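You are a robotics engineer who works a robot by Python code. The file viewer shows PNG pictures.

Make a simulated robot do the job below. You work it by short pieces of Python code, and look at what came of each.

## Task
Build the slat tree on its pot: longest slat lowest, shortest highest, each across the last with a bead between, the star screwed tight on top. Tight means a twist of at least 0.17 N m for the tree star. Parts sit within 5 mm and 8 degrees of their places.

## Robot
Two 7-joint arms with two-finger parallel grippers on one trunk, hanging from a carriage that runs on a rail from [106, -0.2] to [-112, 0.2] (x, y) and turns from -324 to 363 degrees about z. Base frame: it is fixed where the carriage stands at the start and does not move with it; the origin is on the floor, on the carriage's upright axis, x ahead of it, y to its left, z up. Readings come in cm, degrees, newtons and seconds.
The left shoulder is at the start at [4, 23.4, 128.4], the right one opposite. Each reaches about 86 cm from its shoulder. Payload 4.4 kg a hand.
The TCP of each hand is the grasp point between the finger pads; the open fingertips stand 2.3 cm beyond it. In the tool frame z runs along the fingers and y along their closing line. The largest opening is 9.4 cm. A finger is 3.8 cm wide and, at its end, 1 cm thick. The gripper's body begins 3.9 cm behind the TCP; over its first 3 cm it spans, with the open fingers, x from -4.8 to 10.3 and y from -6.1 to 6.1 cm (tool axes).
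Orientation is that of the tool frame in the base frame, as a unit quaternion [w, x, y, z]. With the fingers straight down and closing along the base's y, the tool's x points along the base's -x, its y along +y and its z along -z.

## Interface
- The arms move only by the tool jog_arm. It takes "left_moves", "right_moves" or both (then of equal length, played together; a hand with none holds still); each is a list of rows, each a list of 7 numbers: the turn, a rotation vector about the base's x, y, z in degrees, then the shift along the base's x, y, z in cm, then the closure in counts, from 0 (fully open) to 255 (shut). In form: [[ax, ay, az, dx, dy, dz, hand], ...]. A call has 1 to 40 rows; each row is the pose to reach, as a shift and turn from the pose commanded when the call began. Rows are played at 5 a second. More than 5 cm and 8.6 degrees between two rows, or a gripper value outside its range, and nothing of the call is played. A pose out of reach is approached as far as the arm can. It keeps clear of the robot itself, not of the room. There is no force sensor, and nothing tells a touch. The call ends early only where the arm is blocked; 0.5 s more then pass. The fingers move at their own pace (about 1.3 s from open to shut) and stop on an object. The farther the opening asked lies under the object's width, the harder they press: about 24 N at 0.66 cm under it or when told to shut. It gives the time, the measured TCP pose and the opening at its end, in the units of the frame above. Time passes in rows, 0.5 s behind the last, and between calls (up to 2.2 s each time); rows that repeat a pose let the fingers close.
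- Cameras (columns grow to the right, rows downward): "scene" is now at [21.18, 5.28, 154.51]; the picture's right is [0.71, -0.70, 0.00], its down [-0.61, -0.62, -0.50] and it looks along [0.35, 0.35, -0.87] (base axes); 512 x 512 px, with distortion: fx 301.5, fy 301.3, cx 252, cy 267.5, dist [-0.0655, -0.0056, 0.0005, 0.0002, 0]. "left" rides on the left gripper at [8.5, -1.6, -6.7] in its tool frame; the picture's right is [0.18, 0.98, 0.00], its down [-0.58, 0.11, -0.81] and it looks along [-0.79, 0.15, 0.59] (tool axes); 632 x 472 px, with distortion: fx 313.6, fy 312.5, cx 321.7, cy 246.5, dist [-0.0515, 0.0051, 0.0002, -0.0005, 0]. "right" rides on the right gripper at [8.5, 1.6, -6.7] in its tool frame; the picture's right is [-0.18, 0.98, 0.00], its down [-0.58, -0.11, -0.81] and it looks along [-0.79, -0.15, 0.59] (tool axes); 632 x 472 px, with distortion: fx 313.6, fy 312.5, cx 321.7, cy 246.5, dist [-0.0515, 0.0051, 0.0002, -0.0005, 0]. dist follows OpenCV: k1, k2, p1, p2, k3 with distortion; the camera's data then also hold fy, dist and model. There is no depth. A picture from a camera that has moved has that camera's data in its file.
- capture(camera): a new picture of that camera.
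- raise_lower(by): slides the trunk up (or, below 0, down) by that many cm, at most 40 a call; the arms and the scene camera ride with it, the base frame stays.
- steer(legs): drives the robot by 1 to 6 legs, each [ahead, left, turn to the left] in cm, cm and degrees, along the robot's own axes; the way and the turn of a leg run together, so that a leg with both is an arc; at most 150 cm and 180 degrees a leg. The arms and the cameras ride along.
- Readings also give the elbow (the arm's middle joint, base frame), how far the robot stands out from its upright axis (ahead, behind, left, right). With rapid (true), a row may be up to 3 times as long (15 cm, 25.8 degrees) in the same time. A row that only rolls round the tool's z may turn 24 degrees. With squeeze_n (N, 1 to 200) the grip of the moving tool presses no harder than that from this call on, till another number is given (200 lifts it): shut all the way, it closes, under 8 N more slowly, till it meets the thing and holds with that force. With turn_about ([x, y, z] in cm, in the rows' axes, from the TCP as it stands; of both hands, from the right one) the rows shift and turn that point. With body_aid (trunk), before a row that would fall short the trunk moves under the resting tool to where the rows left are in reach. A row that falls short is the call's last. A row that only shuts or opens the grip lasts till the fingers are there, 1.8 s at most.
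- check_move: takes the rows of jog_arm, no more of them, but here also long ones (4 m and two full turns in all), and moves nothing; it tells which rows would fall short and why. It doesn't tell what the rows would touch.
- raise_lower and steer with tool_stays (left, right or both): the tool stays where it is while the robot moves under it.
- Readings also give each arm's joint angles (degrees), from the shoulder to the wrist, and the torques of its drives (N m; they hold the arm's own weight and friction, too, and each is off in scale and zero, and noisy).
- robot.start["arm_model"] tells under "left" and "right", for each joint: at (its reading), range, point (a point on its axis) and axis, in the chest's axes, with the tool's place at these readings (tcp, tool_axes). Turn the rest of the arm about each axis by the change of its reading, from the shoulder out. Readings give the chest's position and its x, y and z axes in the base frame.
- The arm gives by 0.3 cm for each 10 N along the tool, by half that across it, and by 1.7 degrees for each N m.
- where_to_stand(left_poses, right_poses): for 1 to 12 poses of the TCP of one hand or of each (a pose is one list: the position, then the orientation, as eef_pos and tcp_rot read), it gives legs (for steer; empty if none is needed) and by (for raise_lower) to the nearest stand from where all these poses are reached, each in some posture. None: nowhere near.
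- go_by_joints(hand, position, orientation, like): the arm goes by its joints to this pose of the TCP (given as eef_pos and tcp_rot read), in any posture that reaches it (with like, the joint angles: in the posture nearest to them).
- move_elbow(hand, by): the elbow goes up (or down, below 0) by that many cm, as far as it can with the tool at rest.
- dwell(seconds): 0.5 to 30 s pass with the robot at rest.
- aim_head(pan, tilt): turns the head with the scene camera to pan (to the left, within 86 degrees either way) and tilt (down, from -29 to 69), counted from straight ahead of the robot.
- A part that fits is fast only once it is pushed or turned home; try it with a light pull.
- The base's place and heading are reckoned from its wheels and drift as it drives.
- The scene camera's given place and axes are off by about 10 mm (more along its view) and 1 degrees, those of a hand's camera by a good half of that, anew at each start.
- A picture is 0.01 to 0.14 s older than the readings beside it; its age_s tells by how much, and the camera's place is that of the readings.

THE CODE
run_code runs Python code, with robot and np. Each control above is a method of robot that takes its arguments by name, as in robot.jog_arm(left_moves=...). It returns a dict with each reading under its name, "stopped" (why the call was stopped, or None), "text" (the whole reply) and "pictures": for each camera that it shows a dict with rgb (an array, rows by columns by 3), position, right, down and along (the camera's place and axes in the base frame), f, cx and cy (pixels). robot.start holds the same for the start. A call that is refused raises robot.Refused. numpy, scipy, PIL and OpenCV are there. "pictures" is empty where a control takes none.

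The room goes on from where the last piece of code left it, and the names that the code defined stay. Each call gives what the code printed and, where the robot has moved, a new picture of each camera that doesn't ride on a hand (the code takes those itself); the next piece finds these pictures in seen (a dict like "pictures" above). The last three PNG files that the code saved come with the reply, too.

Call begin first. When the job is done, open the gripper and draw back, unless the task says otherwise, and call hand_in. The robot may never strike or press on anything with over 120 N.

Request:
begin()

```text
The code runs in /workdir/runs/start0.
t: 0.0
left_eef_pos: [34.57, 35.99, 119.63]
left_tcp_rot: [0.0, 0.001, 1.0, -0.001]
left_finger_gap: 9.42
left_joint angles: [-11.4, 119.1, 11.2, 133.3, 110.4, -69.7, 45.5]
left_joint torques: [6.4, 12.93, 7.81, -2.71, -0.01, 0.0, -0.1]
left_elbow: [10.64, 56.02, 145.99]
right_eef_pos: [62.04, -7.56, 117.85]
right_tcp_rot: [0.0, -0.001, 1.0, 0.001]
right_finger_gap: 9.38
right_joint angles: [76.4, 12.0, -54.6, 71.8, 65.0, -115.2, 49.8]
right_joint torques: [36.02, 0.76, 6.26, 3.7, -0.14, -0.07, -0.1]
right_elbow: [40.53, -28.66, 121.88]
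trunk travel left (down, up): [-50.1, 26.9]
robot x, y, heading: [-0.01, -0.24, 0.0]
stands out: [67.6, 9.4, 64.3, 37.1]
chest position: [0.04, -0.06, 128.37]
chest axes: [[1.0, 0.0, 0.0], [0.0, 1.0, 0.0], [0.0, 0.0, 1.0]]
head pan, tilt: [45.5, 60.2]
at 0 s; pictures: scene
```

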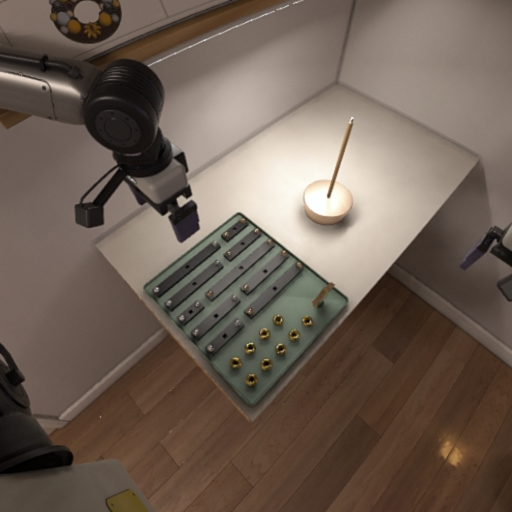

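```python
import json, cv2
from PIL import Image
print({k:(v if k not in('pictures',) else None) for k,v in robot.start.items()})
for c in ['scene','left','right']:
    r=robot.capture(camera=c)
    p=r['pictures'][c]
    print(c,{k:v for k,v in p.items() if k!='rgb'})
    im=Image.fromarray(p['rgb'])
    if c=='scene': im=im.resize((1280,1280),Image.LANCZOS)
    im.save(c+'.png')
```

```text
{'stopped': None, 'text': 't: 0.0\nleft_eef_pos: [34.57, 35.99, 119.63]\nleft_tcp_rot: [0.0, 0.001, 1.0, -0.001]\nleft_finger_gap: 9.42\nleft_joint angles: [-11.4, 119.1, 11.2, 133.3, 110.4, -69.7, 45.5]\nleft_joint torques: [6.4, 12.93, 7.81, -2.71, -0.01, 0.0, -0.1]\nleft_elbow: [10.64, 56.02, 145.99]\nright_eef_pos: [62.04, -7.56, 117.85]\nright_tcp_rot: [0.0, -0.001, 1.0, 0.001]\nright_finger_gap: 9.38\nright_joint angles: [76.4, 12.0, -54.6, 71.8, 65.0, -115.2, 49.8]\nright_joint torques: [36.02, 0.76, 6.26, 3.7, -0.14, -0.07, -0.1]\nright_elbow: [40.53, -28.66, 121.88]\ntrunk travel left (down, up): [-50.1, 26.9]\nrobot x, y, heading: [-0.01, -0.24, 0.0]\nstands out: [67.6, 9.4, 64.3, 37.1]\nchest position: [0.04, -0.06, 128.37]\nchest axes: [[1.0, 0.0, 0.0], [0.0, 1.0, 0.0], [0.0, 0.0, 1.0]]\nhead pan, tilt: [45.5, 60.2]', 't': 0.0, 'left_eef_pos': [34.57, 35.99, 119.63], 'left_tcp_rot': [0.0, 0.001, 1.0, -0.001], 'left_finger_gap': 9.42, 'left_joint angles': [-11.4, 119.1, 11.2, 133.3, 110.4, -69.7, 45.5], 'left_joint torques': [6.4, 12.93, 7.81, -2.71, -0.01, 0.0, -0.1], 'left_elbow': [10.64, 56.02, 145.99], 'right_eef_pos': [62.04, -7.56, 117.85], 'right_tcp_rot': [0.0, -0.001, 1.0, 0.001], 'right_finger_gap': 9.38, 'right_joint angles': [76.4, 12.0, -54.6, 71.8, 65.0, -115.2, 49.8], 'right_joint torques': [36.02, 0.76, 6.26, 3.7, -0.14, -0.07, -0.1], 'right_elbow': [40.53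, -28.66, 121.88], 'trunk travel left (down, up)': [-50.1, 26.9], 'robot x, y, heading': [-0.01, -0.24, 0.0], 'stands out': [67.6, 9.4, 64.3, 37.1], 'chest position': [0.04, -0.06, 128.37], 'chest axes': [[1.0, 0.0, 0.0], [0.0, 1.0, 0.0], [0.0, 0.0, 1.0]], 'head pan, tilt': [45.5, 60.2], 'pictures': None, 'arm_model': {'left': {'at': [-11.42, 119.09, 11.22, 133.3, 110.44, -69.7, 45.47], 'range': [[-66.0, 170.0], [-23.0, 147.0], [-147.0, 147.0], [2.0, 144.0], [-164.0, 164.0], [-115.0, 115.0], [-172.0, 172.0]], 'point': [[4.0, 16.14, 0.0], [4.0, 23.43, 0.0], [5.08, 33.25, 5.36], [10.72, 55.87, 17.76], [19.93, 50.69, 15.17], [34.49, 35.9, 7.5], [34.5, 35.9, 2.0]], 'axis': [[0.0, -1.0, 0.0], [0.9802, 0.0, -0.198], [-0.0962, -0.8739, -0.4765], [0.021, 0.4768, -0.8787], [-0.6582, 0.6682, 0.3468], [-0.7125, -0.7017, -0.0003], [-0.0003, -0.0002, 1.0]], 'slides': [False, False, False, False, False, False, False], 'tcp': [34.5, 35.91, -8.7], 'tool_axes': [[-1.0, -0.0006, -0.0003], [-0.0006, 1.0, 0.0002], [0.0003, 0.0002, -1.0]]}, 'right': {'at': [76.39, 12.03, -54.58, 71.79, 65.01, -115.17, 49.81], 'range': [[-66.0, 170.0], [-23.0, 147.0], [-147.0, 147.0], [2.0, 144.0], [-164.0, 164.0], [-115.0, 115.0], [-172.0, 172.0]], 'point': [[4.0, -16.14, 0.0], [4.0, -23.44, 0.0], [14.68, -25.78, -2.58], [40.54, -28.75, -6.98], [49.15, -22.94, -3.75], [62.06, -7.62, 5.67], [62.06, -7.62, 0.17]], 'axis': [[0.0, -1.0, 0.0], [-0.2353, 0.0, -0.9719], [0.9506, -0.2084, -0.2301], [0.0744, -0.5669, 0.8204], [0.5834, 0.692, 0.4253], [0.7645, -0.6446, 0.0002], [0.0001, -0.0001, -1.0]], 'slides': [False, False, False, False, False, False, False], 'tcp': [62.06, -7.62, -10.53], 'tool_axes': [[-1.0, -0.0009, -0.0001], [-0.0009, 1.0, -0.0001], [0.0001, -0.0001, -1.0]]}}}
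scene {'position': array([ 21.18,   5.28, 154.51]), 'right': array([ 0.7135, -0.7007,  0.    ]), 'down': array([-0.6078, -0.619 , -0.4974]), 'along': array([ 0.3485,  0.3549, -0.8675]), 'f': 301.5, 'cx': 252.0, 'cy': 267.5, 'fy': 301.3, 'dist': array([-0.0655, -0.0056,  0.0005,  0.0002,  0.    ]), 'model': 'radial', 'age_s': 0.03}
left {'position': array([ 25.88,  34.29, 126.34]), 'right': array([-0.1845,  0.9828,  0.0011]), 'down': array([0.5823, 0.1083, 0.8057]), 'along': array([ 0.7918,  0.1493, -0.5922]), 'f': 313.6, 'cx': 321.7, 'cy': 246.5, 'fy': 312.5, 'dist': array([-0.0515,  0.0051,  0.0002, -0.0005,  0.    ]), 'model': 'radial', 'age_s': 0.019}
right {'position': array([ 53.55,  -6.07, 124.61]), 'right': array([ 0.1824,  0.9832, -0.0024]), 'down': array([ 0.5823, -0.1062,  0.806 ]), 'along': array([ 0.7922, -0.1484, -0.5919]), 'f': 313.6, 'cx': 321.7, 'cy': 246.5, 'fy': 312.5, 'dist': array([-0.0515,  0.0051,  0.0002, -0.0005,  0.    ]), 'model': 'radial', 'age_s': 0.033}
at 0 s; pictures: scene.png, left.png, right.png
```

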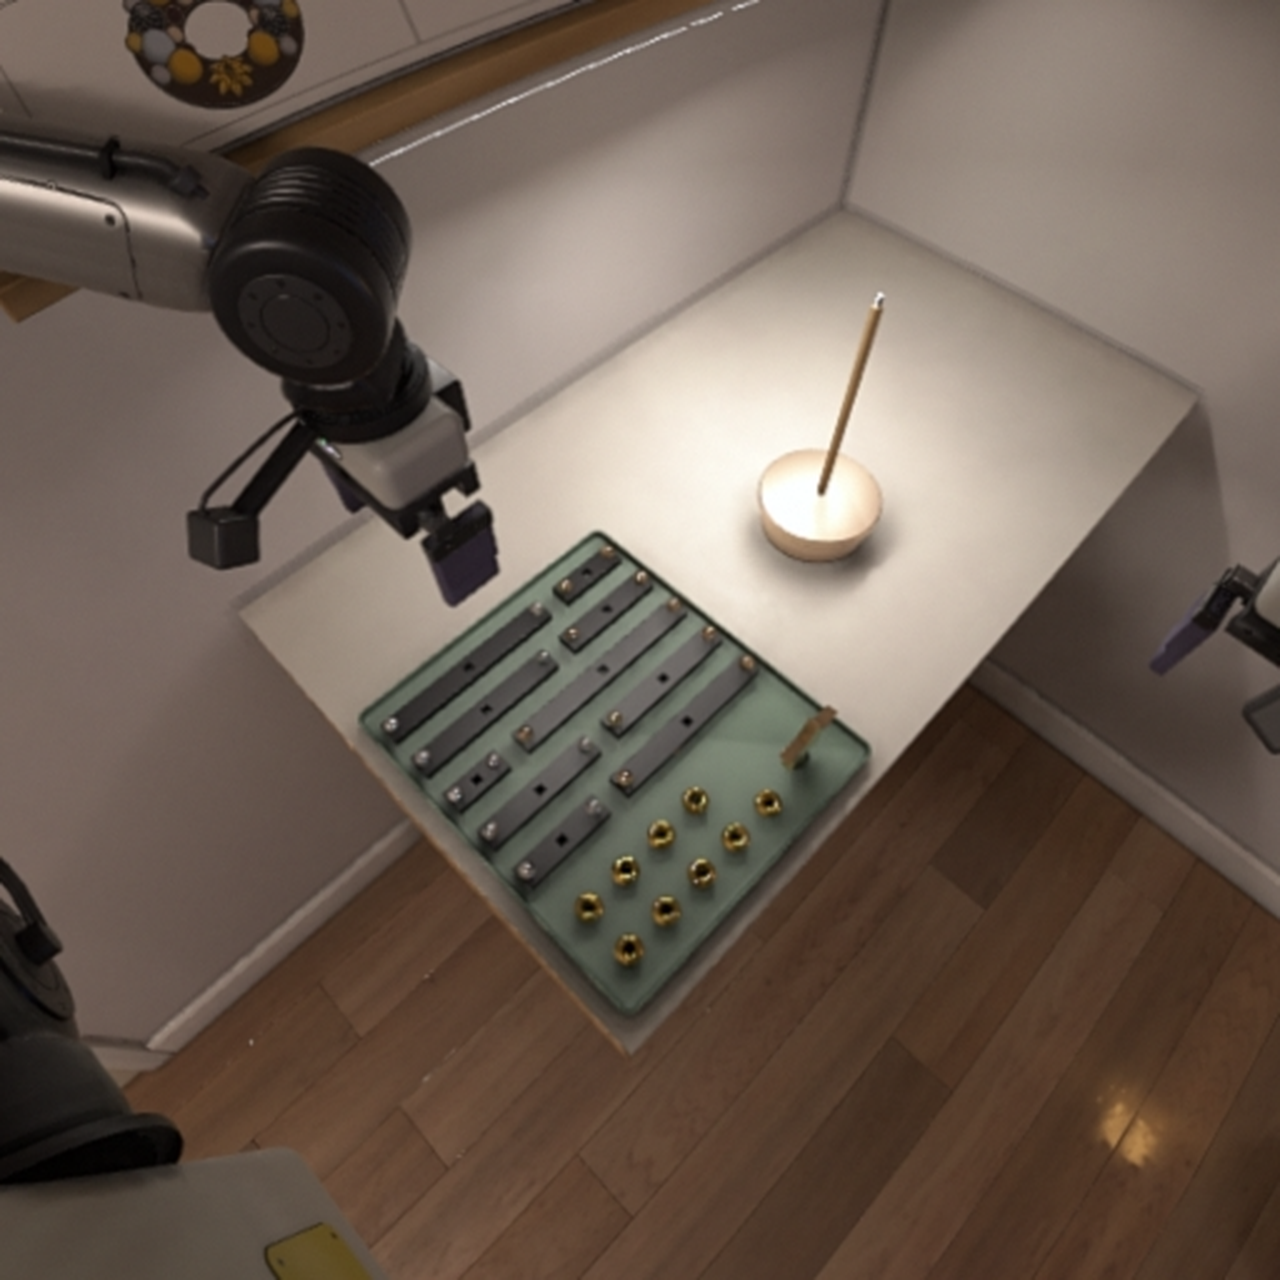

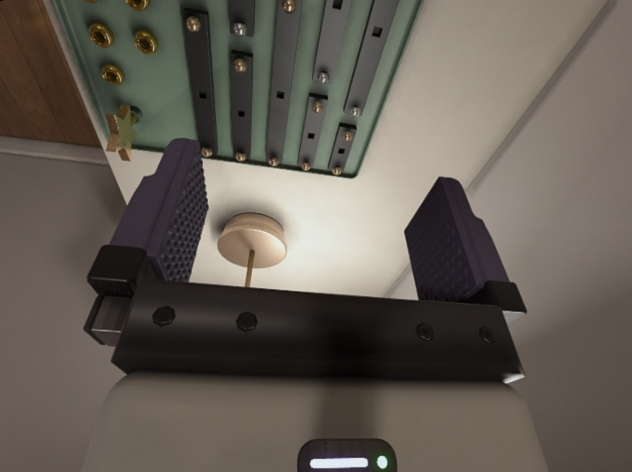

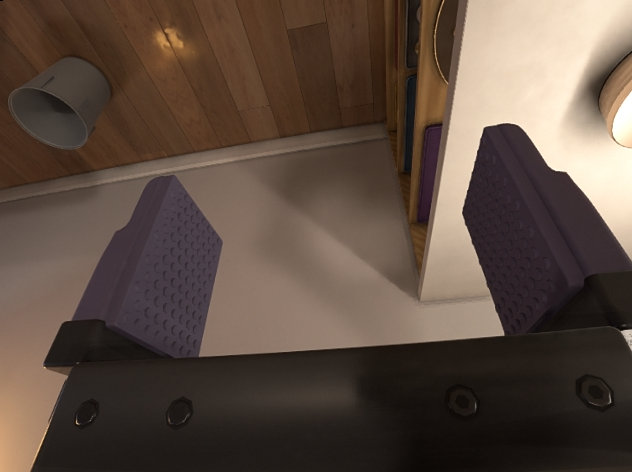

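```python
import pickle
from scipy.spatial.transform import Rotation as Rot
from PIL import ImageDraw
def q2R(q): return Rot.from_quat([q[1],q[2],q[3],q[0]]).as_matrix()
def R2q(R):
    x,y,z,w=Rot.from_matrix(R).as_quat(); return [w,x,y,z]
ST={'r':robot.start}
def upd(r):
    ST['r']=r; return r
def pose(h,r=None):
    r=r or ST['r']
    return np.array(r[h+'_eef_pos'],float), q2R(r[h+'_tcp_rot'])
SHOTS=[]
def shot(c):
    r=robot.capture(camera=c)
    p=dict(r['pictures'][c]); p['cam']=c
    p['read']={k:v for k,v in r.items() if k not in('pictures','text')}
    SHOTS.append(p); p['id']=len(SHOTS)-1
    return p
def save(p,name,scale=1,box=None,grid=0):
    a=p['rgb'] if isinstance(p,dict) else p
    im=Image.fromarray(a)
    x0=y0=0
    if box: im=im.crop(box); x0,y0=box[:2]
    w,h=im.size
    if scale!=1: im=im.resize((int(w*scale),int(h*scale)),Image.BICUBIC)
    if grid:
        d=ImageDraw.Draw(im)
        for x in range((x0//grid+1)*grid,x0+w,grid):
            X=(x-x0+.5)*scale; d.line([(X,0),(X,8)],fill=(255,0,0)); d.text((X+2,8),str(x),fill=(255,255,0))
        for y in range((y0//grid+1)*grid,y0+h,grid):
            Y=(y-y0+.5)*scale; d.line([(0,Y),(8,Y)],fill=(255,0,0)); d.text((10,Y-4),str(y),fill=(255,255,0))
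    im.save(name); return im
s0=shot('scene'); l0=shot('left'); r0=shot('right')
print(l0['read'].keys())
ims=[]
for pan,tilt in [(45,15),(0,25),(80,25),(25,50)]:
    upd(robot.aim_head(pan=pan,tilt=tilt)); ims.append(shot('scene'))
save(np.vstack([np.hstack([ims[0]['rgb'],ims[1]['rgb']]),np.hstack([ims[2]['rgb'],ims[3]['rgb']])]),'look.png',1.3)
```

```text
dict_keys(['stopped', 'taken'])
at 7 s; pictures: scene, look.png
```

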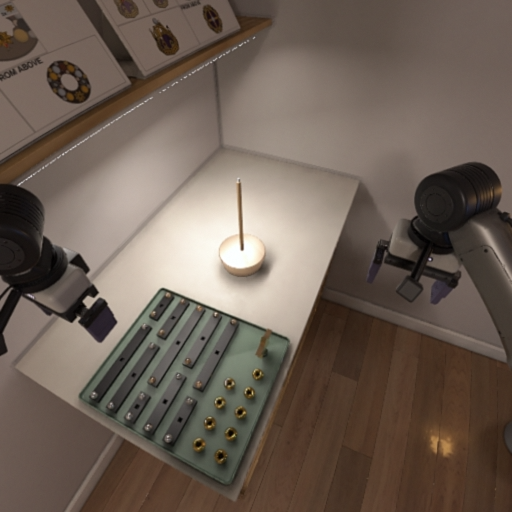

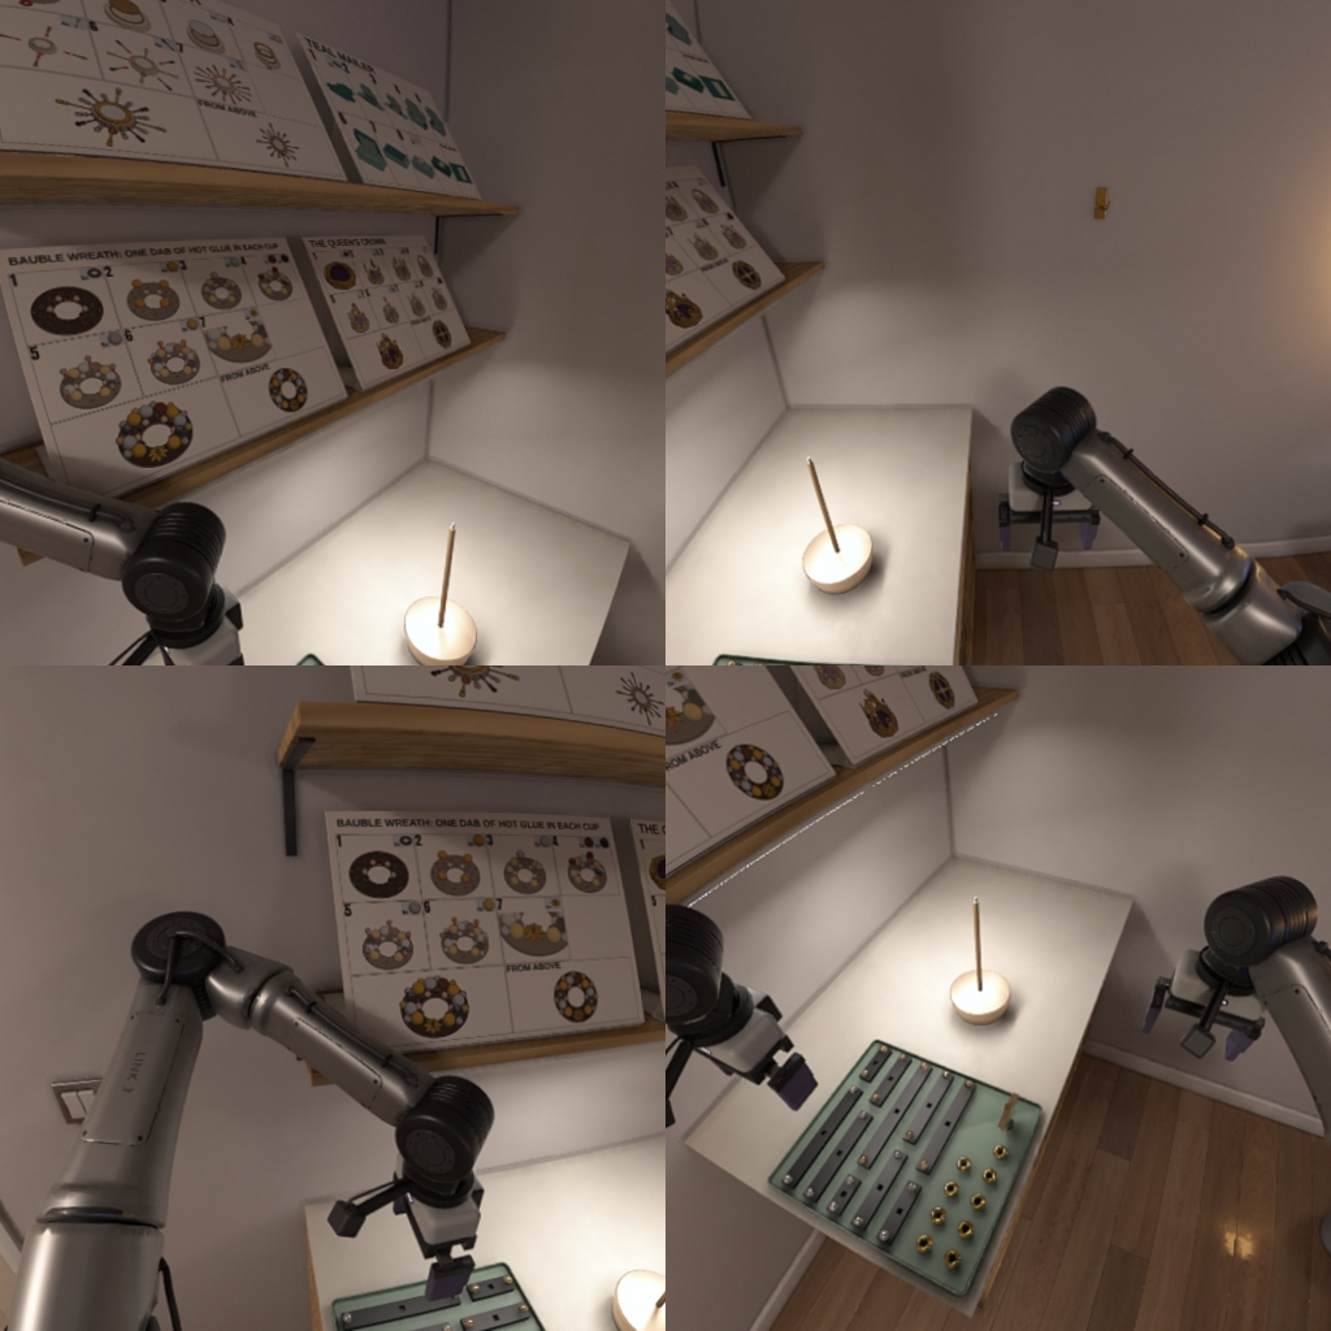

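```python
def Rx(a): return Rot.from_euler('x',a,degrees=True).as_matrix()
def Ry(a): return Rot.from_euler('y',a,degrees=True).as_matrix()
def Rz(a): return Rot.from_euler('z',a,degrees=True).as_matrix()
RD=np.diag([-1.,1,-1])
np.set_printoptions(precision=2,suppress=True,linewidth=160)
CMD={h:[*pose(h)] for h in('left','right')}
GRIP={'left':0,'right':0}
def rv(R): return Rot.from_matrix(R).as_rotvec(degrees=True)
def rvR(v): return Rot.from_rotvec(v,degrees=True).as_matrix()
def resync(h): CMD[h]=[*pose(h)]
def path(h,wps,v=3.0,w=7.0):
    # wps: list of (p,R[,grip]) ; returns absolute rows
    p0,R0=CMD[h]; g=GRIP[h]; out=[]
    for wp in wps:
        p1=np.array(wp[0],float) if wp[0] is not None else p0; R1=wp[1] if wp[1] is not None else R0
        g1=wp[2] if len(wp)>2 and wp[2] is not None else g
        vv=wp[3] if len(wp)>3 else v
        d=rv(R1@R0.T); n=max(1,int(np.ceil(max(np.linalg.norm(p1-p0)/vv,np.linalg.norm(d)/w)-1e-9)))
        for i in range(1,n+1):
            out.append((p0+(p1-p0)*i/n, rvR(d*i/n)@R0, g1))
        p0,R0,g=p1,R1,g1
    return out
def torows(h,ab):
    p0,R0=CMD[h]
    return [[*map(float,rv(R@R0.T)),*map(float,p-p0),float(g)] for p,R,g in ab]
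def status(h):
    p,R=pose(h); pc,Rc=CMD[h]
    return f"{h} p={p} err={p-pc} rerr={rv(R@Rc.T)} gap={ST['r'][h+'_finger_gap']} j={ST['r'][h+'_joint angles']} el={ST['r'][h+'_elbow']} t={ST['r']['t']}"
class Stop(Exception): pass
def play(h,ab,quiet=False,**kw):
    for i in range(0,len(ab),40):
        ch=ab[i:i+40]
        r=upd(robot.jog_arm(**{h+'_moves':torows(h,ch)},**kw))
        CMD[h]=[ch[-1][0].copy(),ch[-1][1].copy()]; GRIP[h]=ch[-1][2]
        if r['stopped']:
            print('STOPPED',r['stopped']); print(r['text']); print(status(h)); resync(h); raise Stop(r['stopped'])
    if not quiet: print(status(h))
    return r
def go(h,*wps,v=3.0,w=7.0,**kw): return play(h,path(h,wps,v,w),**kw)
def chk(h,*wps):
    ab=path(h,wps,v=1000,w=60)
    r=robot.check_move(**{h+'_moves':torows(h,ab)}); return r['text']
def shot(c):
    r=robot.capture(camera=c)
    p=dict(r['pictures'][c]); p['cam']=c
    p['read']={k:v for k,v in ST['r'].items() if k not in('pictures','text')}
    if c!='scene': p['cmd']=(CMD[c][0].copy(),CMD[c][1].copy())
    SHOTS.append(p); p['id']=len(SHOTS)-1
    return p
print(chk('left',((42,28,112),Ry(30)@RD)))
r=go('left',((42,28,112),Ry(30)@RD))
print(r['text'])
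a=shot('left'); save(a,'a.png',2,grid=50)
```

```text
every row is in reach
STOPPED stopped in row 5 (left hand): the arm was blocked; the commanded pose is now the measured one
t: 8.8
left_eef_pos: [38.37, 30.69, 114.88]
left_tcp_rot: [-0.173, 0.0, 0.985, 0.002]
left_finger_gap: 9.42
left_joint angles: [-39.9, 133.9, 26.0, 120.2, 126.1, -70.4, 41.7]
left_joint torques: [10.69, 6.95, 6.82, -2.14, 0.12, -0.25, -0.13]
left_elbow: [23.41, 49.49, 147.16]
right_eef_pos: [62.08, -7.54, 117.88]
right_tcp_rot: [0.0, -0.001, 1.0, 0.001]
right_finger_gap: 9.38
right_joint angles: [76.5, 12.0, -54.6, 71.7, 65.0, -115.2, 49.7]
right_joint torques: [36.42, 1.69, 6.72, 3.65, -0.07, -0.14, 0.07]
right_elbow: [40.53, -28.66, 121.88]
left joints allow a turn about the tool's z of: [220.0, -140.0]
trunk travel left (down, up): [-50.1, 26.9]
robot x, y, heading: [-0.05, -0.23, 0.1]
stands out: [67.6, 9.4, 57.9, 37.1]
chest position: [0.02, -0.05, 128.34]
chest axes: [[1.0, 0.0011, 0.0002], [-0.0011, 1.0, 0.0], [-0.0002, 0.0, 1.0]]
head pan, tilt: [25.0, 49.9]
stopped in row 5 (left hand): the arm was blocked; the commanded pose is now the measured one
left p=[ 38.37  30.69 114.88] err=[-3.63  2.69  2.88] rerr=[  0.22 -10.08  -0.06] gap=9.42 j=[-39.9, 133.9, 26.0, 120.2, 126.1, -70.4, 41.7] el=[23.41, 49.49, 147.16] t=8.8
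Traceback (most recent call last):
  File "code3", line 52, in <module>
    r=go('left',((42,28,112),Ry(30)@RD))
  File "code3", line 40, in go
    def go(h,*wps,v=3.0,w=7.0,**kw): return play(h,path(h,wps,v,w),**kw)
                                            ~~~~^^^^^^^^^^^^^^^^^^^^^^^^
  File "code3", line 37, in play
    print('STOPPED',r['stopped']); print(r['text']); print(status(h)); resync(h); raise Stop(r['stopped'])
                                                                                  ^^^^^^^^^^^^^^^^^^^^^^^^
Stop: stopped in row 5 (left hand): the arm was blocked; the commanded pose is now the measured one
at 9 s; pictures: scene
```

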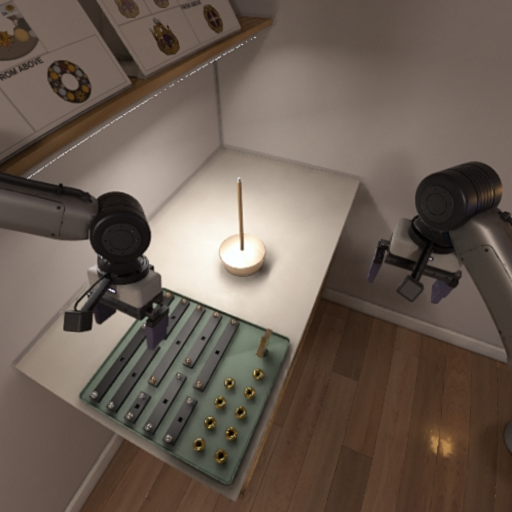

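```python
upd(robot.aim_head(pan=80,tilt=25)); b=shot('scene')
save(np.hstack([ims[2]['rgb'],b['rgb']]),'look.png',1.6,grid=50)
a=shot('left'); save(a,'a.png',2,grid=50)
print(b['position'],ims[2]['position'],ims[0]['position'],ims[1]['position'],ims[3]['position'])
print(ST['r']['text'])
```

```text
[ 17.78  10.45 160.16] [ 17.85  10.42 160.2 ] [ 23.63   7.63 162.05] [ 26.58   0.02 160.2 ] [ 23.86   3.67 155.95]
t: 10.5
left_eef_pos: [38.33, 30.7, 114.87]
left_tcp_rot: [-0.173, 0.0, 0.985, 0.002]
left_finger_gap: 9.42
left_joint angles: [-39.9, 133.8, 26.0, 120.2, 126.1, -70.4, 41.7]
left_joint torques: [10.34, 7.27, 7.21, -2.22, 0.2, -0.35, -0.17]
left_elbow: [23.66, 49.68, 147.35]
right_eef_pos: [62.06, -7.52, 117.87]
right_tcp_rot: [0.0, -0.001, 1.0, 0.001]
right_finger_gap: 9.38
right_joint angles: [76.5, 12.0, -54.6, 71.7, 65.0, -115.2, 49.7]
right_joint torques: [35.77, 1.87, 6.56, 3.18, -0.1, -0.11, 0.04]
right_elbow: [40.53, -28.66, 121.88]
trunk travel left (down, up): [-50.1, 26.9]
robot x, y, heading: [-0.06, -0.23, 0.1]
stands out: [67.6, 9.4, 57.9, 37.1]
chest position: [-0.01, -0.05, 128.34]
chest axes: [[1.0, 0.0014, 0.0], [-0.0014, 1.0, 0.0], [0.0, 0.0, 1.0]]
head pan, tilt: [80.0, 25.1]
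at 10 s; pictures: scene, look.png, a.png
```

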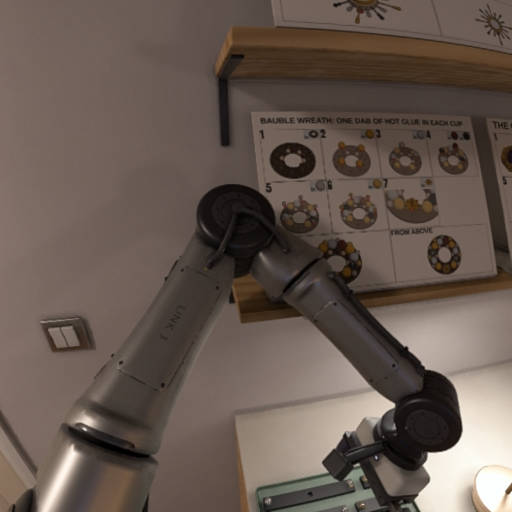

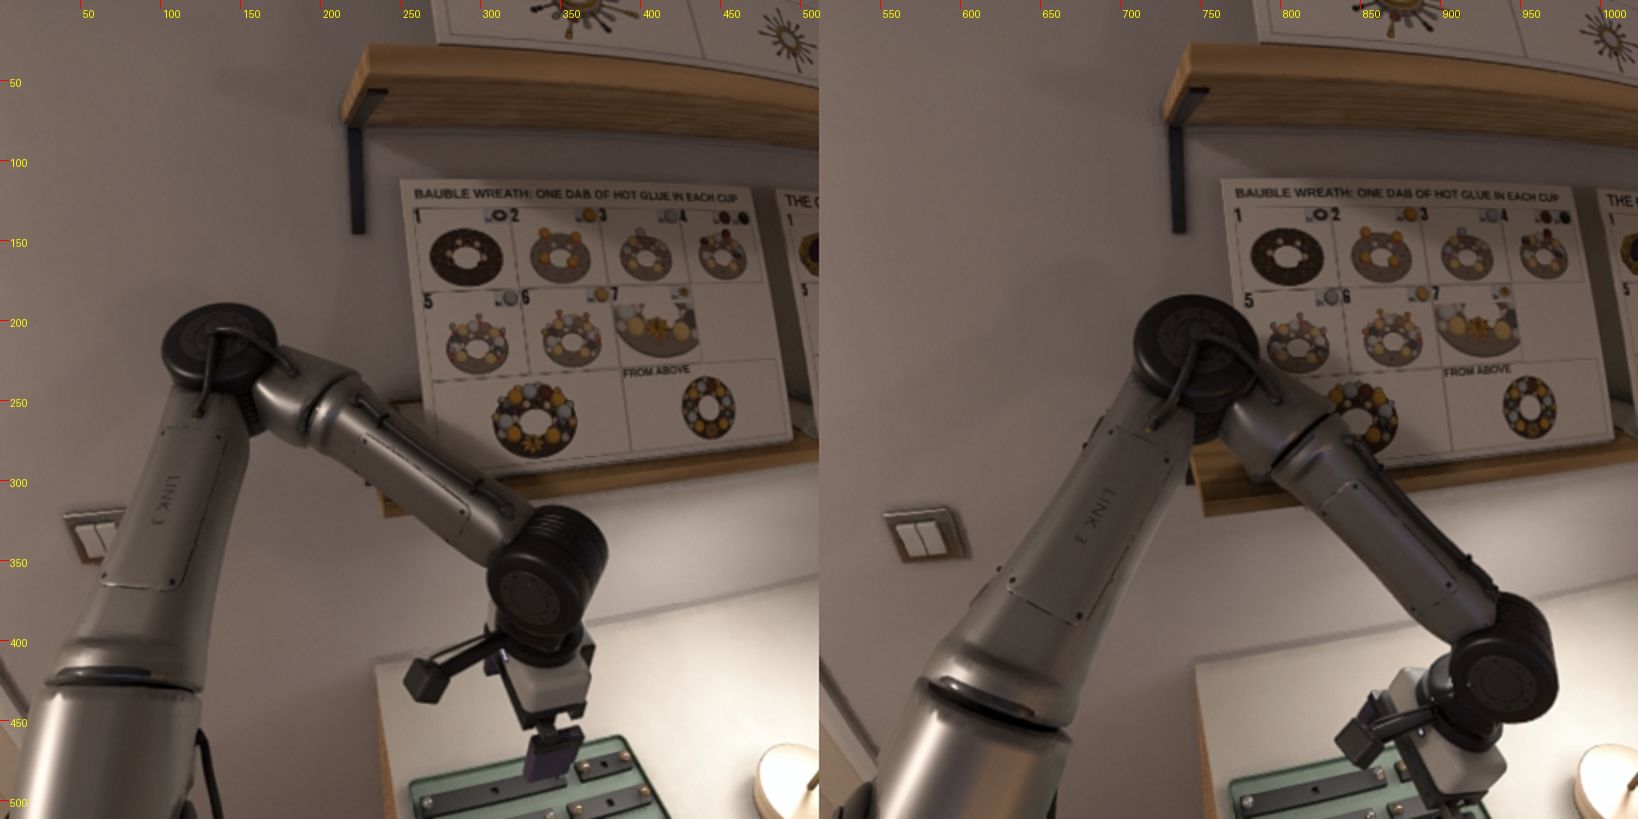

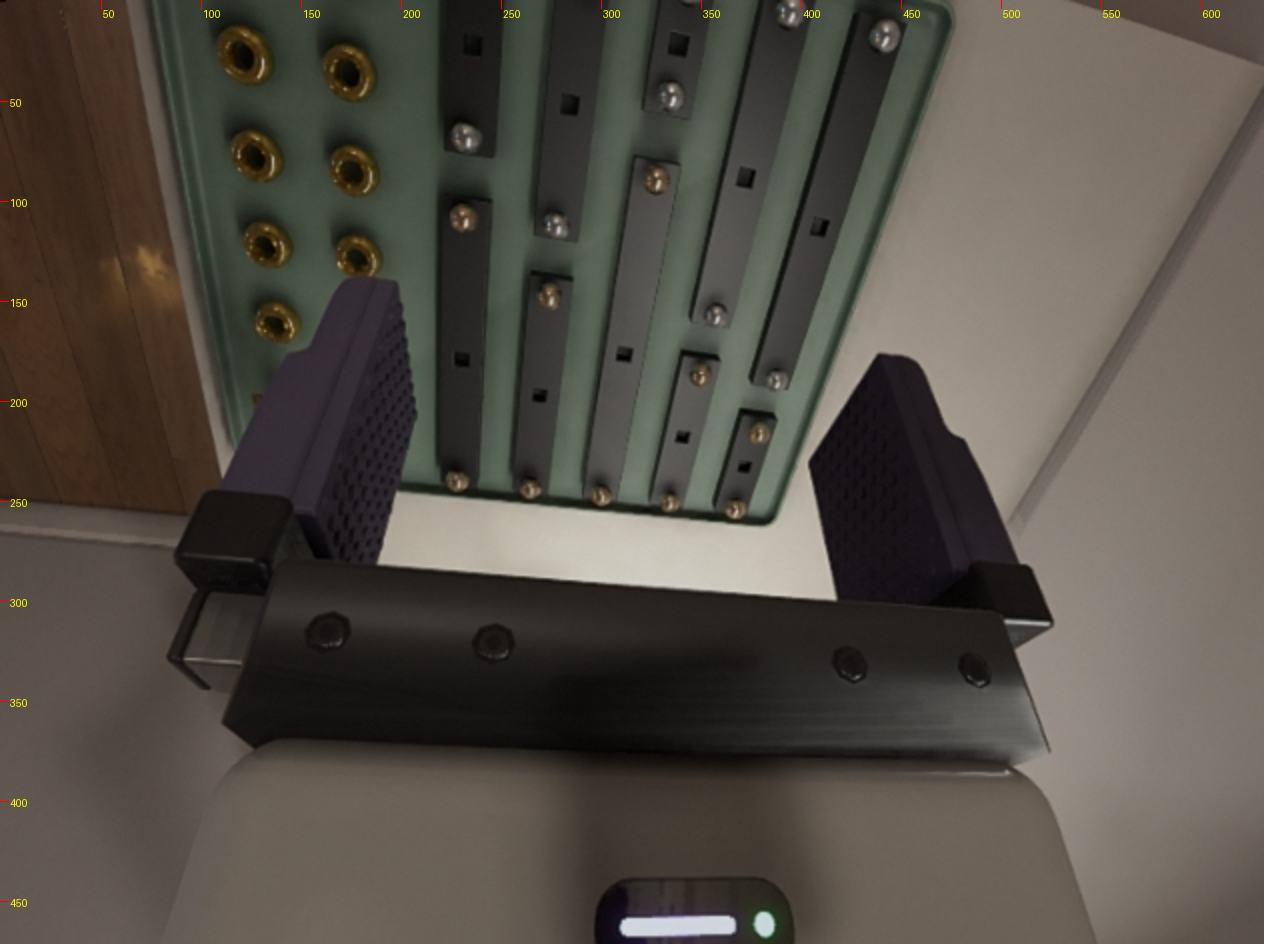

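```python
CORR={c:np.zeros(6) for c in('scene','left','right')}  # cam-frame correction: rotvec deg, shift cm
def campose(p,corr=None):
    c=CORR[p['cam']] if corr is None else corr
    R=np.stack([p['right'],p['down'],p['along']],1)
    U,_,Vt=np.linalg.svd(R); R=U@Vt
    return np.array(p['position'])+R@c[3:], R@rvR(c[:3])
def Kof(p): return np.array([[p['f'],0,p['cx']],[0,p['fy'],p['cy']],[0,0,1.]])
def ray(p,uv,corr=None):
    o,R=campose(p,corr)
    n=cv2.undistortPointsIter(np.array([[uv]],float),Kof(p),np.array(p['dist']),None,None,(3,50,1e-9))[0,0]
    d=R@np.array([n[0],n[1],1]); return o,d/np.linalg.norm(d)
def proj(p,X,corr=None):
    o,R=campose(p,corr); X=np.asarray(X,float); Y=(X.reshape(-1,3)-o)@R
    x=Y[:,0]/Y[:,2]; y=Y[:,1]/Y[:,2]; k1,k2,p1,p2,k3=p['dist']; r2=x*x+y*y; f=1+k1*r2+k2*r2*r2+k3*r2**3
    u=p['f']*(x*f+2*p1*x*y+p2*(r2+2*x*x))+p['cx']; v=p['fy']*(y*f+p1*(r2+2*y*y)+2*p2*x*y)+p['cy']
    return np.stack([u,v],1).reshape(X.shape[:-1]+(2,))
def onplane(p,uv,val,ax=2):
    o,d=ray(p,uv); return o+d*(val-o[ax])/d[ax]
def tri(obs):
    A=np.zeros((3,3));B=np.zeros(3)
    for p,uv in obs:
        o,d=ray(p,uv); M=np.eye(3)-np.outer(d,d); A+=M; B+=M@o
    X=np.linalg.solve(A,B)
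    return X,np.array([np.linalg.norm(proj(p,X)-uv) for p,uv in obs])
print('hole shortest gold',tri([(s0,(234.5,228.5)),(a,(372,233)),(l0,(341,151))]))
print('hole long silver',tri([(s0,(187.5,266.5)),(a,(409.5,113.5)),(l0,(377,32))]))
print('hole gold front',tri([(s0,(275,288)),(a,(231,179)),(l0,(202.5,95))]))
X,_=tri([(s0,(275,288)),(a,(231,179)),(l0,(202.5,95))]); zc=X[2]-1.2
for n,uv in dict(backleft=(94,242),frontleft=(252,421),frontright=(479,158),backright=(338,83)).items(): print(n,onplane(s0,uv,zc))
print('rod base',tri([(s0,(328.5,197)),(l0,(251,251))]))
print('poster TL',tri([(ims[2],(250,112)),(ims[0],(1,192))]))
print('poster TR',tri([(ims[2],(469,117)),(ims[0],(232,182))]))
print('poster BR',tri([(ims[2],(496,275)),(ims[0],(266,304)),(ims[3],(131,84))]))
print('shelf far front',tri([(ims[1],(122,203)),(ims[0],(389,257)),(ims[3],(272,21))]))
```

```text
hole shortest gold (array([50.4 , 41.22, 92.74]), array([2.56, 5.57, 3.28]))
hole long silver (array([36.13, 41.53, 91.91]), array([3.36, 9.65, 2.3 ]))
hole gold front (array([47.02, 23.77, 90.07]), array([0.17, 1.1 , 0.85]))
backleft [22.73 67.63 88.87]
frontleft [23.13  7.27 88.87]
frontright [132.89   8.7   88.87]
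backright [133.47  69.55  88.87]
rod base (array([74.96, 30.68, 93.48]), array([3.65, 5.22]))
poster TL (array([ 28.  ,  67.78, 162.44]), array([3.71, 4.33]))
poster TR (array([ 92.6 ,  86.63, 164.16]), array([2.91, 2.45]))
poster BR (array([ 66.19,  46.17, 138.48]), array([1.19, 1.46, 2.1 ]))
shelf far front (array([129.14,  45.54, 137.75]), array([2.48, 1.98, 1.59]))
at 10 s; pictures: none, as the robot has not moved
```

```python
AM=robot.start['arm_model']
def fk(h,q,chest=None,axes=None):
    m=AM[h]; T=np.eye(4); pts=[]
    for i in range(7):
        pt=np.array(m['point'][i]); ax=np.array(m['axis'][i]); ax=ax/np.linalg.norm(ax)
        pts.append(T[:3,:3]@pt+T[:3,3])
        Ri=rvR(ax*(q[i]-m['at'][i])); Ti=np.eye(4); Ti[:3,:3]=Ri; Ti[:3,3]=pt-Ri@pt
        T=T@Ti
    p=T[:3,:3]@np.array(m['tcp'])+T[:3,3]; R=T[:3,:3]@np.array(m['tool_axes']).T
    c=np.array(ST['r']['chest position'] if chest is None else chest); A=np.array(ST['r']['chest axes']).T if axes is None else axes
    return c+A@p, A@R, np.array([c+A@x for x in pts])
for h in('left','right'):
    p,R,pts=fk(h,ST['r'][h+'_joint angles']); print(p,pose(h)[0],rv(R@pose(h)[1].T)); print(pts)
r=upd(robot.steer(legs=[[-15,0,0]])); print(r['text']); resync('left'); resync('right')
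print(chk('right',((18,-25,120),RD)))
print(chk('left',((18,27,120),RD)))
```

```text
[ 38.32  30.68 114.77] [ 38.33  30.7  114.87] [-0.09 -0.1   0.13]
[[  3.97  16.1  128.34]
 [  3.96  23.39 128.34]
 [  8.94  31.5  134.31]
 [ 23.34  49.5  147.18]
 [ 31.66  44.47 142.3 ]
 [ 43.81  30.64 130.01]
 [ 41.95  30.65 124.84]]
[ 62.09  -7.59 117.89] [ 62.06  -7.52 117.87] [-0.17 -0.05  0.08]
[[  4.01 -16.18 128.34]
 [  4.02 -23.48 128.34]
 [ 14.71 -25.8  125.78]
 [ 40.59 -28.72 121.43]
 [ 49.19 -22.91 124.66]
 [ 62.08  -7.57 134.09]
 [ 62.08  -7.58 128.59]]
t: 12.1
left_eef_pos: [23.1, 30.78, 114.63]
left_tcp_rot: [-0.173, 0.0, 0.985, 0.002]
left_finger_gap: 9.42
left_joint angles: [-39.9, 133.8, 26.0, 120.2, 126.1, -70.4, 41.7]
left_joint torques: [10.42, 7.78, 7.34, -1.92, 0.16, -0.3, -0.08]
left_elbow: [8.36, 49.46, 147.15]
right_eef_pos: [46.99, -7.58, 117.85]
right_tcp_rot: [0.0, -0.001, 1.0, 0.001]
right_finger_gap: 9.38
right_joint angles: [76.5, 12.0, -54.6, 71.7, 65.0, -115.2, 49.7]
right_joint torques: [36.38, 1.1, 6.67, 3.28, -0.08, -0.05, -0.11]
right_elbow: [25.58, -28.72, 121.2]
trunk travel left (down, up): [-50.1, 26.9]
robot x, y, heading: [-14.83, 0.13, 0.1]
stands out: [67.6, 9.4, 57.9, 37.1]
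chest position: [-15.26, 0.16, 128.32]
chest axes: [[1.0, 0.0014, -0.0002], [-0.0014, 1.0, -0.0001], [0.0002, 0.0001, 1.0]]
head pan, tilt: [80.0, 25.1]
every row is in reach
every row is in reach
at 12 s; pictures: scene
```

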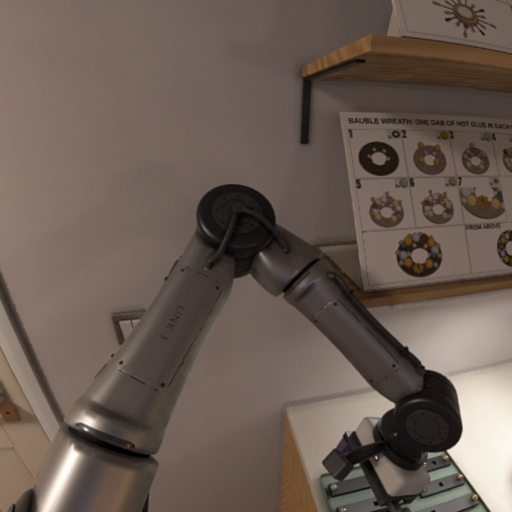

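```python
c=shot('scene')
print('upper shelf corner',tri([(b,(232,28)),(c,(371,35))]))
print('poster TL',tri([(b,(250,112)),(c,(339,112))]))
print('poster wreath',tri([(ims[2],(334,263)),(c,(419,255))]))
print('counter back left',tri([(b,(235,415)),(c,(287,406))]))
o=onplane(b,(241,322),24.0,0); print(o, onplane(b,(241,322),26.0,0),onplane(b,(241,322),23.0,0))
go('right',((20,-27,120),RD))
go('left',((20,28,120),RD),v=2,w=4)
ims2=[]
for pan,tilt in [(-80,35),(-30,35),(86,45),(0,69)]:
    upd(robot.aim_head(pan=pan,tilt=tilt)); ims2.append(shot('scene'))
save(np.vstack([np.hstack([ims2[0]['rgb'],ims2[1]['rgb']]),np.hstack([ims2[2]['rgb'],ims2[3]['rgb']])]),'look.png',1.3)
print(ST['r']['text'])
```

```text
upper shelf corner (array([ 22.04,  46.2 , 169.84]), array([1.69, 1.54]))
poster TL (array([ 26.64,  62.73, 162.77]), array([0.88, 0.83]))
poster wreath (array([ 38.01,  50.44, 141.07]), array([0.78, 0.73]))
counter back left (array([23.07, 68.22, 87.68]), array([0.71, 0.69]))
[ 24.    58.06 126.13] [ 26.    73.37 115.18] [ 23.    50.41 131.6 ]
right p=[ 19.9  -26.97 120.11] err=[-0.1   0.03  0.11] rerr=[ 0.11 -0.    0.11] gap=9.38 j=[89.6, 65.6, -73.3, 136.3, 101.8, -101.3, 71.8] el=[7.31, -56.11, 129.15] t=15.7
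left p=[ 20.04  27.92 120.09] err=[ 0.04 -0.08  0.09] rerr=[-0.23 -0.34  0.11] gap=9.42 j=[-23.5, 130.9, 25.2, 135.9, 114.9, -61.3, 57.0] el=[1.43, 51.08, 150.75] t=17.2
t: 25.9
left_eef_pos: [20.05, 27.93, 120.07]
left_tcp_rot: [0.002, -0.001, 1.0, -0.002]
left_finger_gap: 9.42
left_joint angles: [-23.6, 130.9, 25.2, 135.9, 115.0, -61.3, 56.9]
left_joint torques: [7.8, 9.01, 6.87, -2.93, -0.06, 0.0, -0.15]
left_elbow: [1.8, 50.89, 150.63]
right_eef_pos: [19.91, -26.97, 120.07]
right_tcp_rot: [0.0, -0.001, 1.0, 0.001]
right_finger_gap: 9.38
right_joint angles: [89.5, 65.6, -73.3, 136.3, 101.7, -101.3, 71.7]
right_joint torques: [18.28, 1.2, 7.13, -1.7, -0.18, 0.03, 0.05]
right_elbow: [7.31, -56.11, 129.15]
trunk travel left (down, up): [-50.1, 26.9]
robot x, y, heading: [-15.59, -0.3, 0.0]
stands out: [40.6, 9.4, 59.0, 63.2]
chest position: [-15.15, 0.12, 128.49]
chest axes: [[1.0, 0.0014, 0.0], [-0.0014, 1.0, 0.0], [0.0, 0.0, 1.0]]
head pan, tilt: [0.1, 68.7]
at 26 s; pictures: scene, look.png
```

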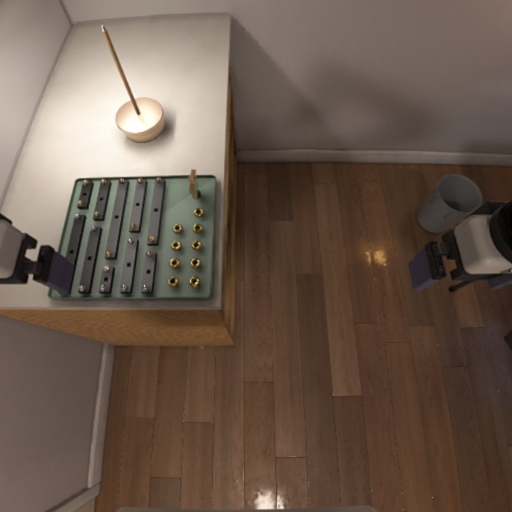

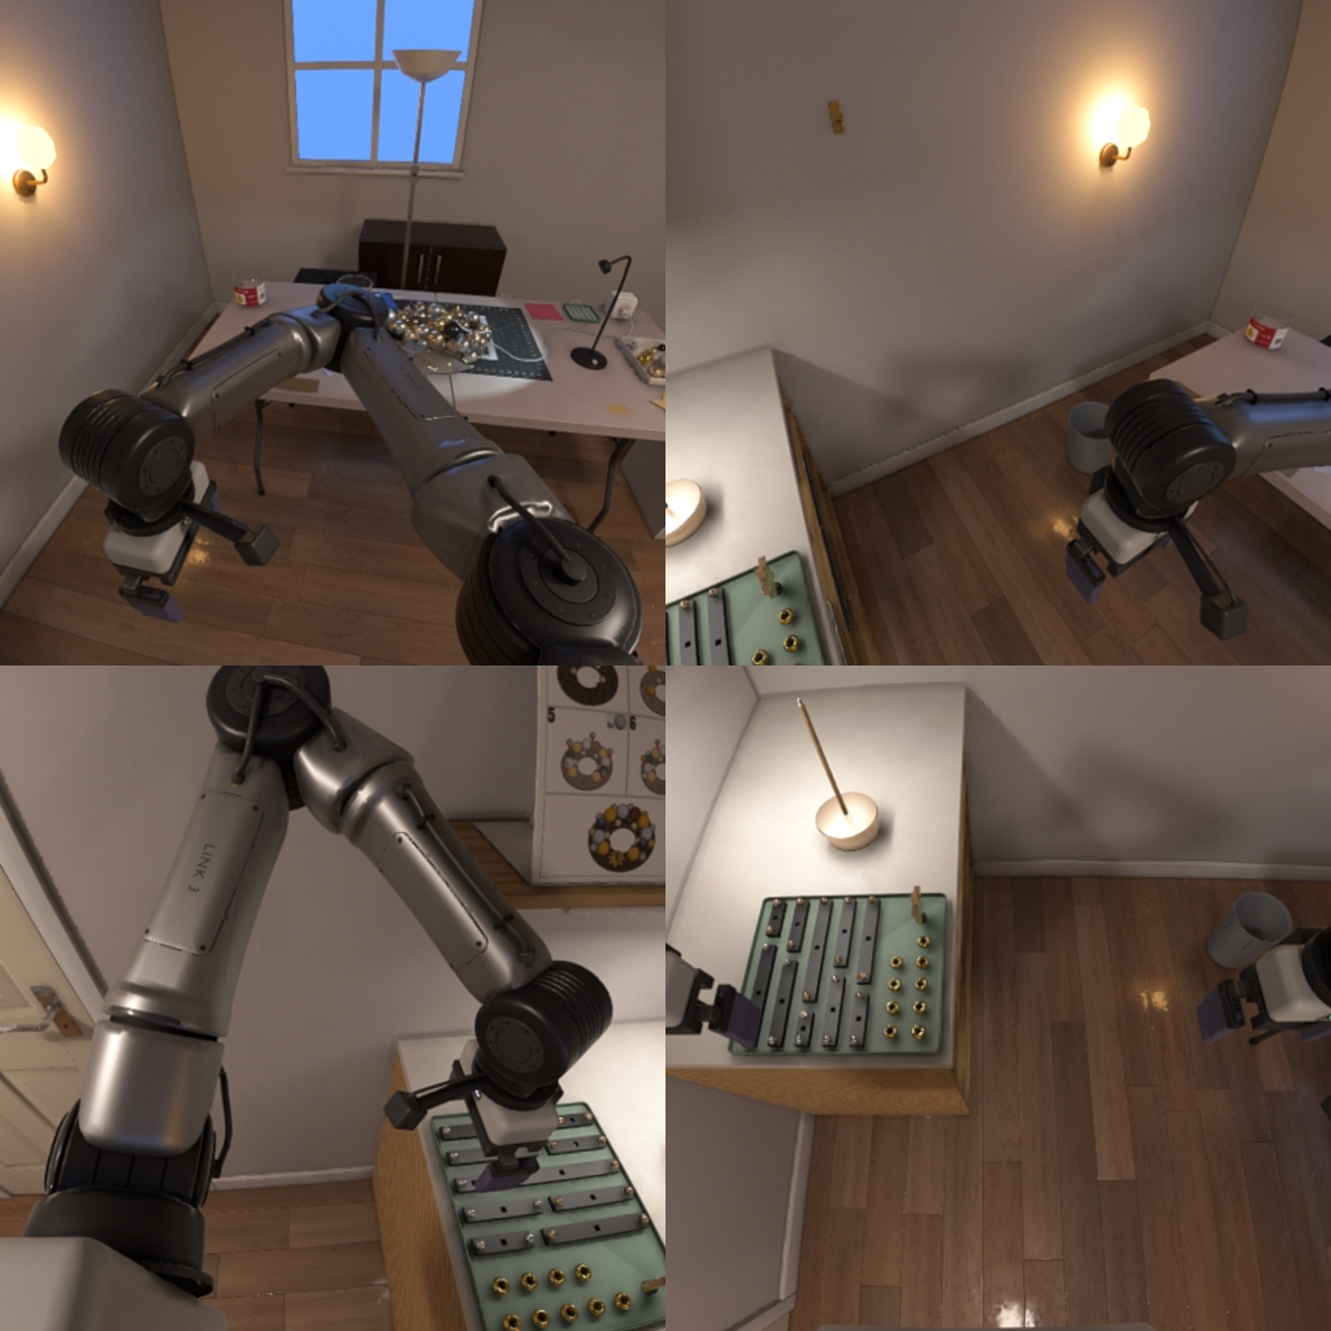

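```python
print('rod top',tri([(ims2[3],(104,28)),(ims[3],(239,179)),(s0,(352,119)),(ims[0],(348,403))]))
r=upd(robot.raise_lower(by=12,tool_stays='both')); resync('left'); resync('right'); print(status('left')); print(status('right'))
go('left',((15,27,125),RD),v=2,w=4)
go('right',((15,-27,125),RD),v=2,w=4)
print(ST['r']['stands out'])
r=upd(robot.steer(legs=[[0,0,90]])); resync('left'); resync('right'); print(r['text'])
upd(robot.aim_head(pan=-55,tilt=45))
```

```text
rod top (array([ 77.2 ,  31.94, 116.19]), array([2.17, 0.51, 0.52, 2.28]))
left p=[ 20.03  27.98 120.13] err=[0. 0. 0.] rerr=[0. 0. 0.] gap=9.42 j=[-41.6, 134.8, 20.0, 137.2, 92.6, -46.4, 70.3] el=[8.98, 49.25, 158.26] t=28.1
right p=[ 19.92 -26.9  119.98] err=[0. 0. 0.] rerr=[0. 0. 0.] gap=9.38 j=[76.9, 66.8, -83.5, 137.5, 82.4, -90.1, 70.3] el=[5.99, -56.82, 136.39] t=28.1
left p=[ 16.46  27.39 123.47] err=[ 1.46  0.39 -1.53] rerr=[0.34 0.23 0.11] gap=9.42 j=[-35.5, 130.6, 22.4, 143.9, 95.2, -53.0, 72.5] el=[6.16, 51.19, 158.92] t=29.2
right p=[ 16.75 -27.06 123.3 ] err=[ 1.75 -0.06 -1.7 ] rerr=[ 0.11 -0.11  0.11] gap=9.38 j=[79.8, 69.7, -80.5, 143.8, 87.8, -92.8, 73.7] el=[4.58, -57.3, 137.96] t=30.2
[36.7, 9.4, 58.9, 64.0]
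t: 34.2
left_eef_pos: [-42.02, 31.95, 123.6]
left_tcp_rot: [-0.002, -0.705, 0.709, -0.001]
left_finger_gap: 9.42
left_joint angles: [-35.5, 130.5, 22.4, 143.8, 95.2, -53.0, 72.4]
left_joint torques: [8.27, 8.04, 6.49, -1.19, 0.0, -0.03, -0.14]
left_elbow: [-66.26, 21.34, 159.26]
right_eef_pos: [12.22, 31.6, 123.43]
right_tcp_rot: [0.001, -0.704, 0.71, 0.0]
right_finger_gap: 9.38
right_joint angles: [79.8, 69.6, -80.5, 143.8, 87.9, -92.9, 73.8]
right_joint torques: [17.17, 3.5, 6.81, -0.06, -0.14, -0.07, -0.03]
right_elbow: [42.7, 19.35, 138.16]
trunk travel left (down, up): [-62.1, 14.9]
robot x, y, heading: [-14.63, -0.08, 89.7]
stands out: [36.7, 9.4, 59.0, 64.0]
chest position: [-15.2, 0.04, 140.38]
chest axes: [[0.0073, 1.0, 0.0], [-1.0, 0.0073, 0.0001], [0.0001, 0.0, 1.0]]
head pan, tilt: [0.1, 68.7]
at 36 s; pictures: scene
```

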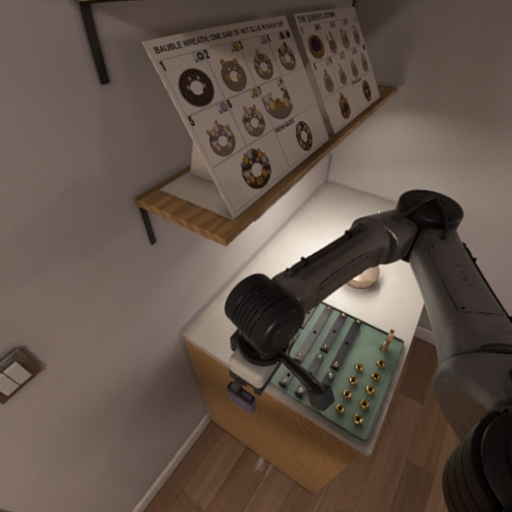

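```python
r=upd(robot.raise_lower(by=4))
r=upd(robot.steer(legs=[[0,-67,0]])); resync('left'); resync('right'); print(r['text'])
upd(robot.aim_head(pan=-10,tilt=69))
```

```text
t: 40.8
left_eef_pos: [25.77, 31.64, 127.46]
left_tcp_rot: [-0.003, -0.706, 0.708, -0.001]
left_finger_gap: 9.42
left_joint angles: [-35.3, 130.4, 22.5, 143.9, 95.5, -53.2, 72.3]
left_joint torques: [8.55, 7.35, 6.13, -0.76, -0.01, 0.05, -0.19]
left_elbow: [1.64, 20.85, 162.96]
right_eef_pos: [80.04, 31.68, 127.34]
right_tcp_rot: [0.0, -0.705, 0.709, 0.001]
right_finger_gap: 9.38
right_joint angles: [80.1, 69.6, -80.6, 143.9, 88.1, -92.9, 73.9]
right_joint torques: [16.45, 3.71, 5.95, -0.56, -0.08, -0.11, 0.08]
right_elbow: [110.19, 19.4, 142.14]
trunk travel left (down, up): [-65.9, 11.1]
robot x, y, heading: [53.04, -0.11, 89.9]
stands out: [36.7, 9.4, 59.0, 64.0]
chest position: [52.78, -0.14, 144.17]
chest axes: [[0.0039, 1.0, 0.0], [-1.0, 0.0039, 0.0001], [0.0001, 0.0, 1.0]]
head pan, tilt: [-55.0, 44.9]
at 42 s; pictures: scene
```

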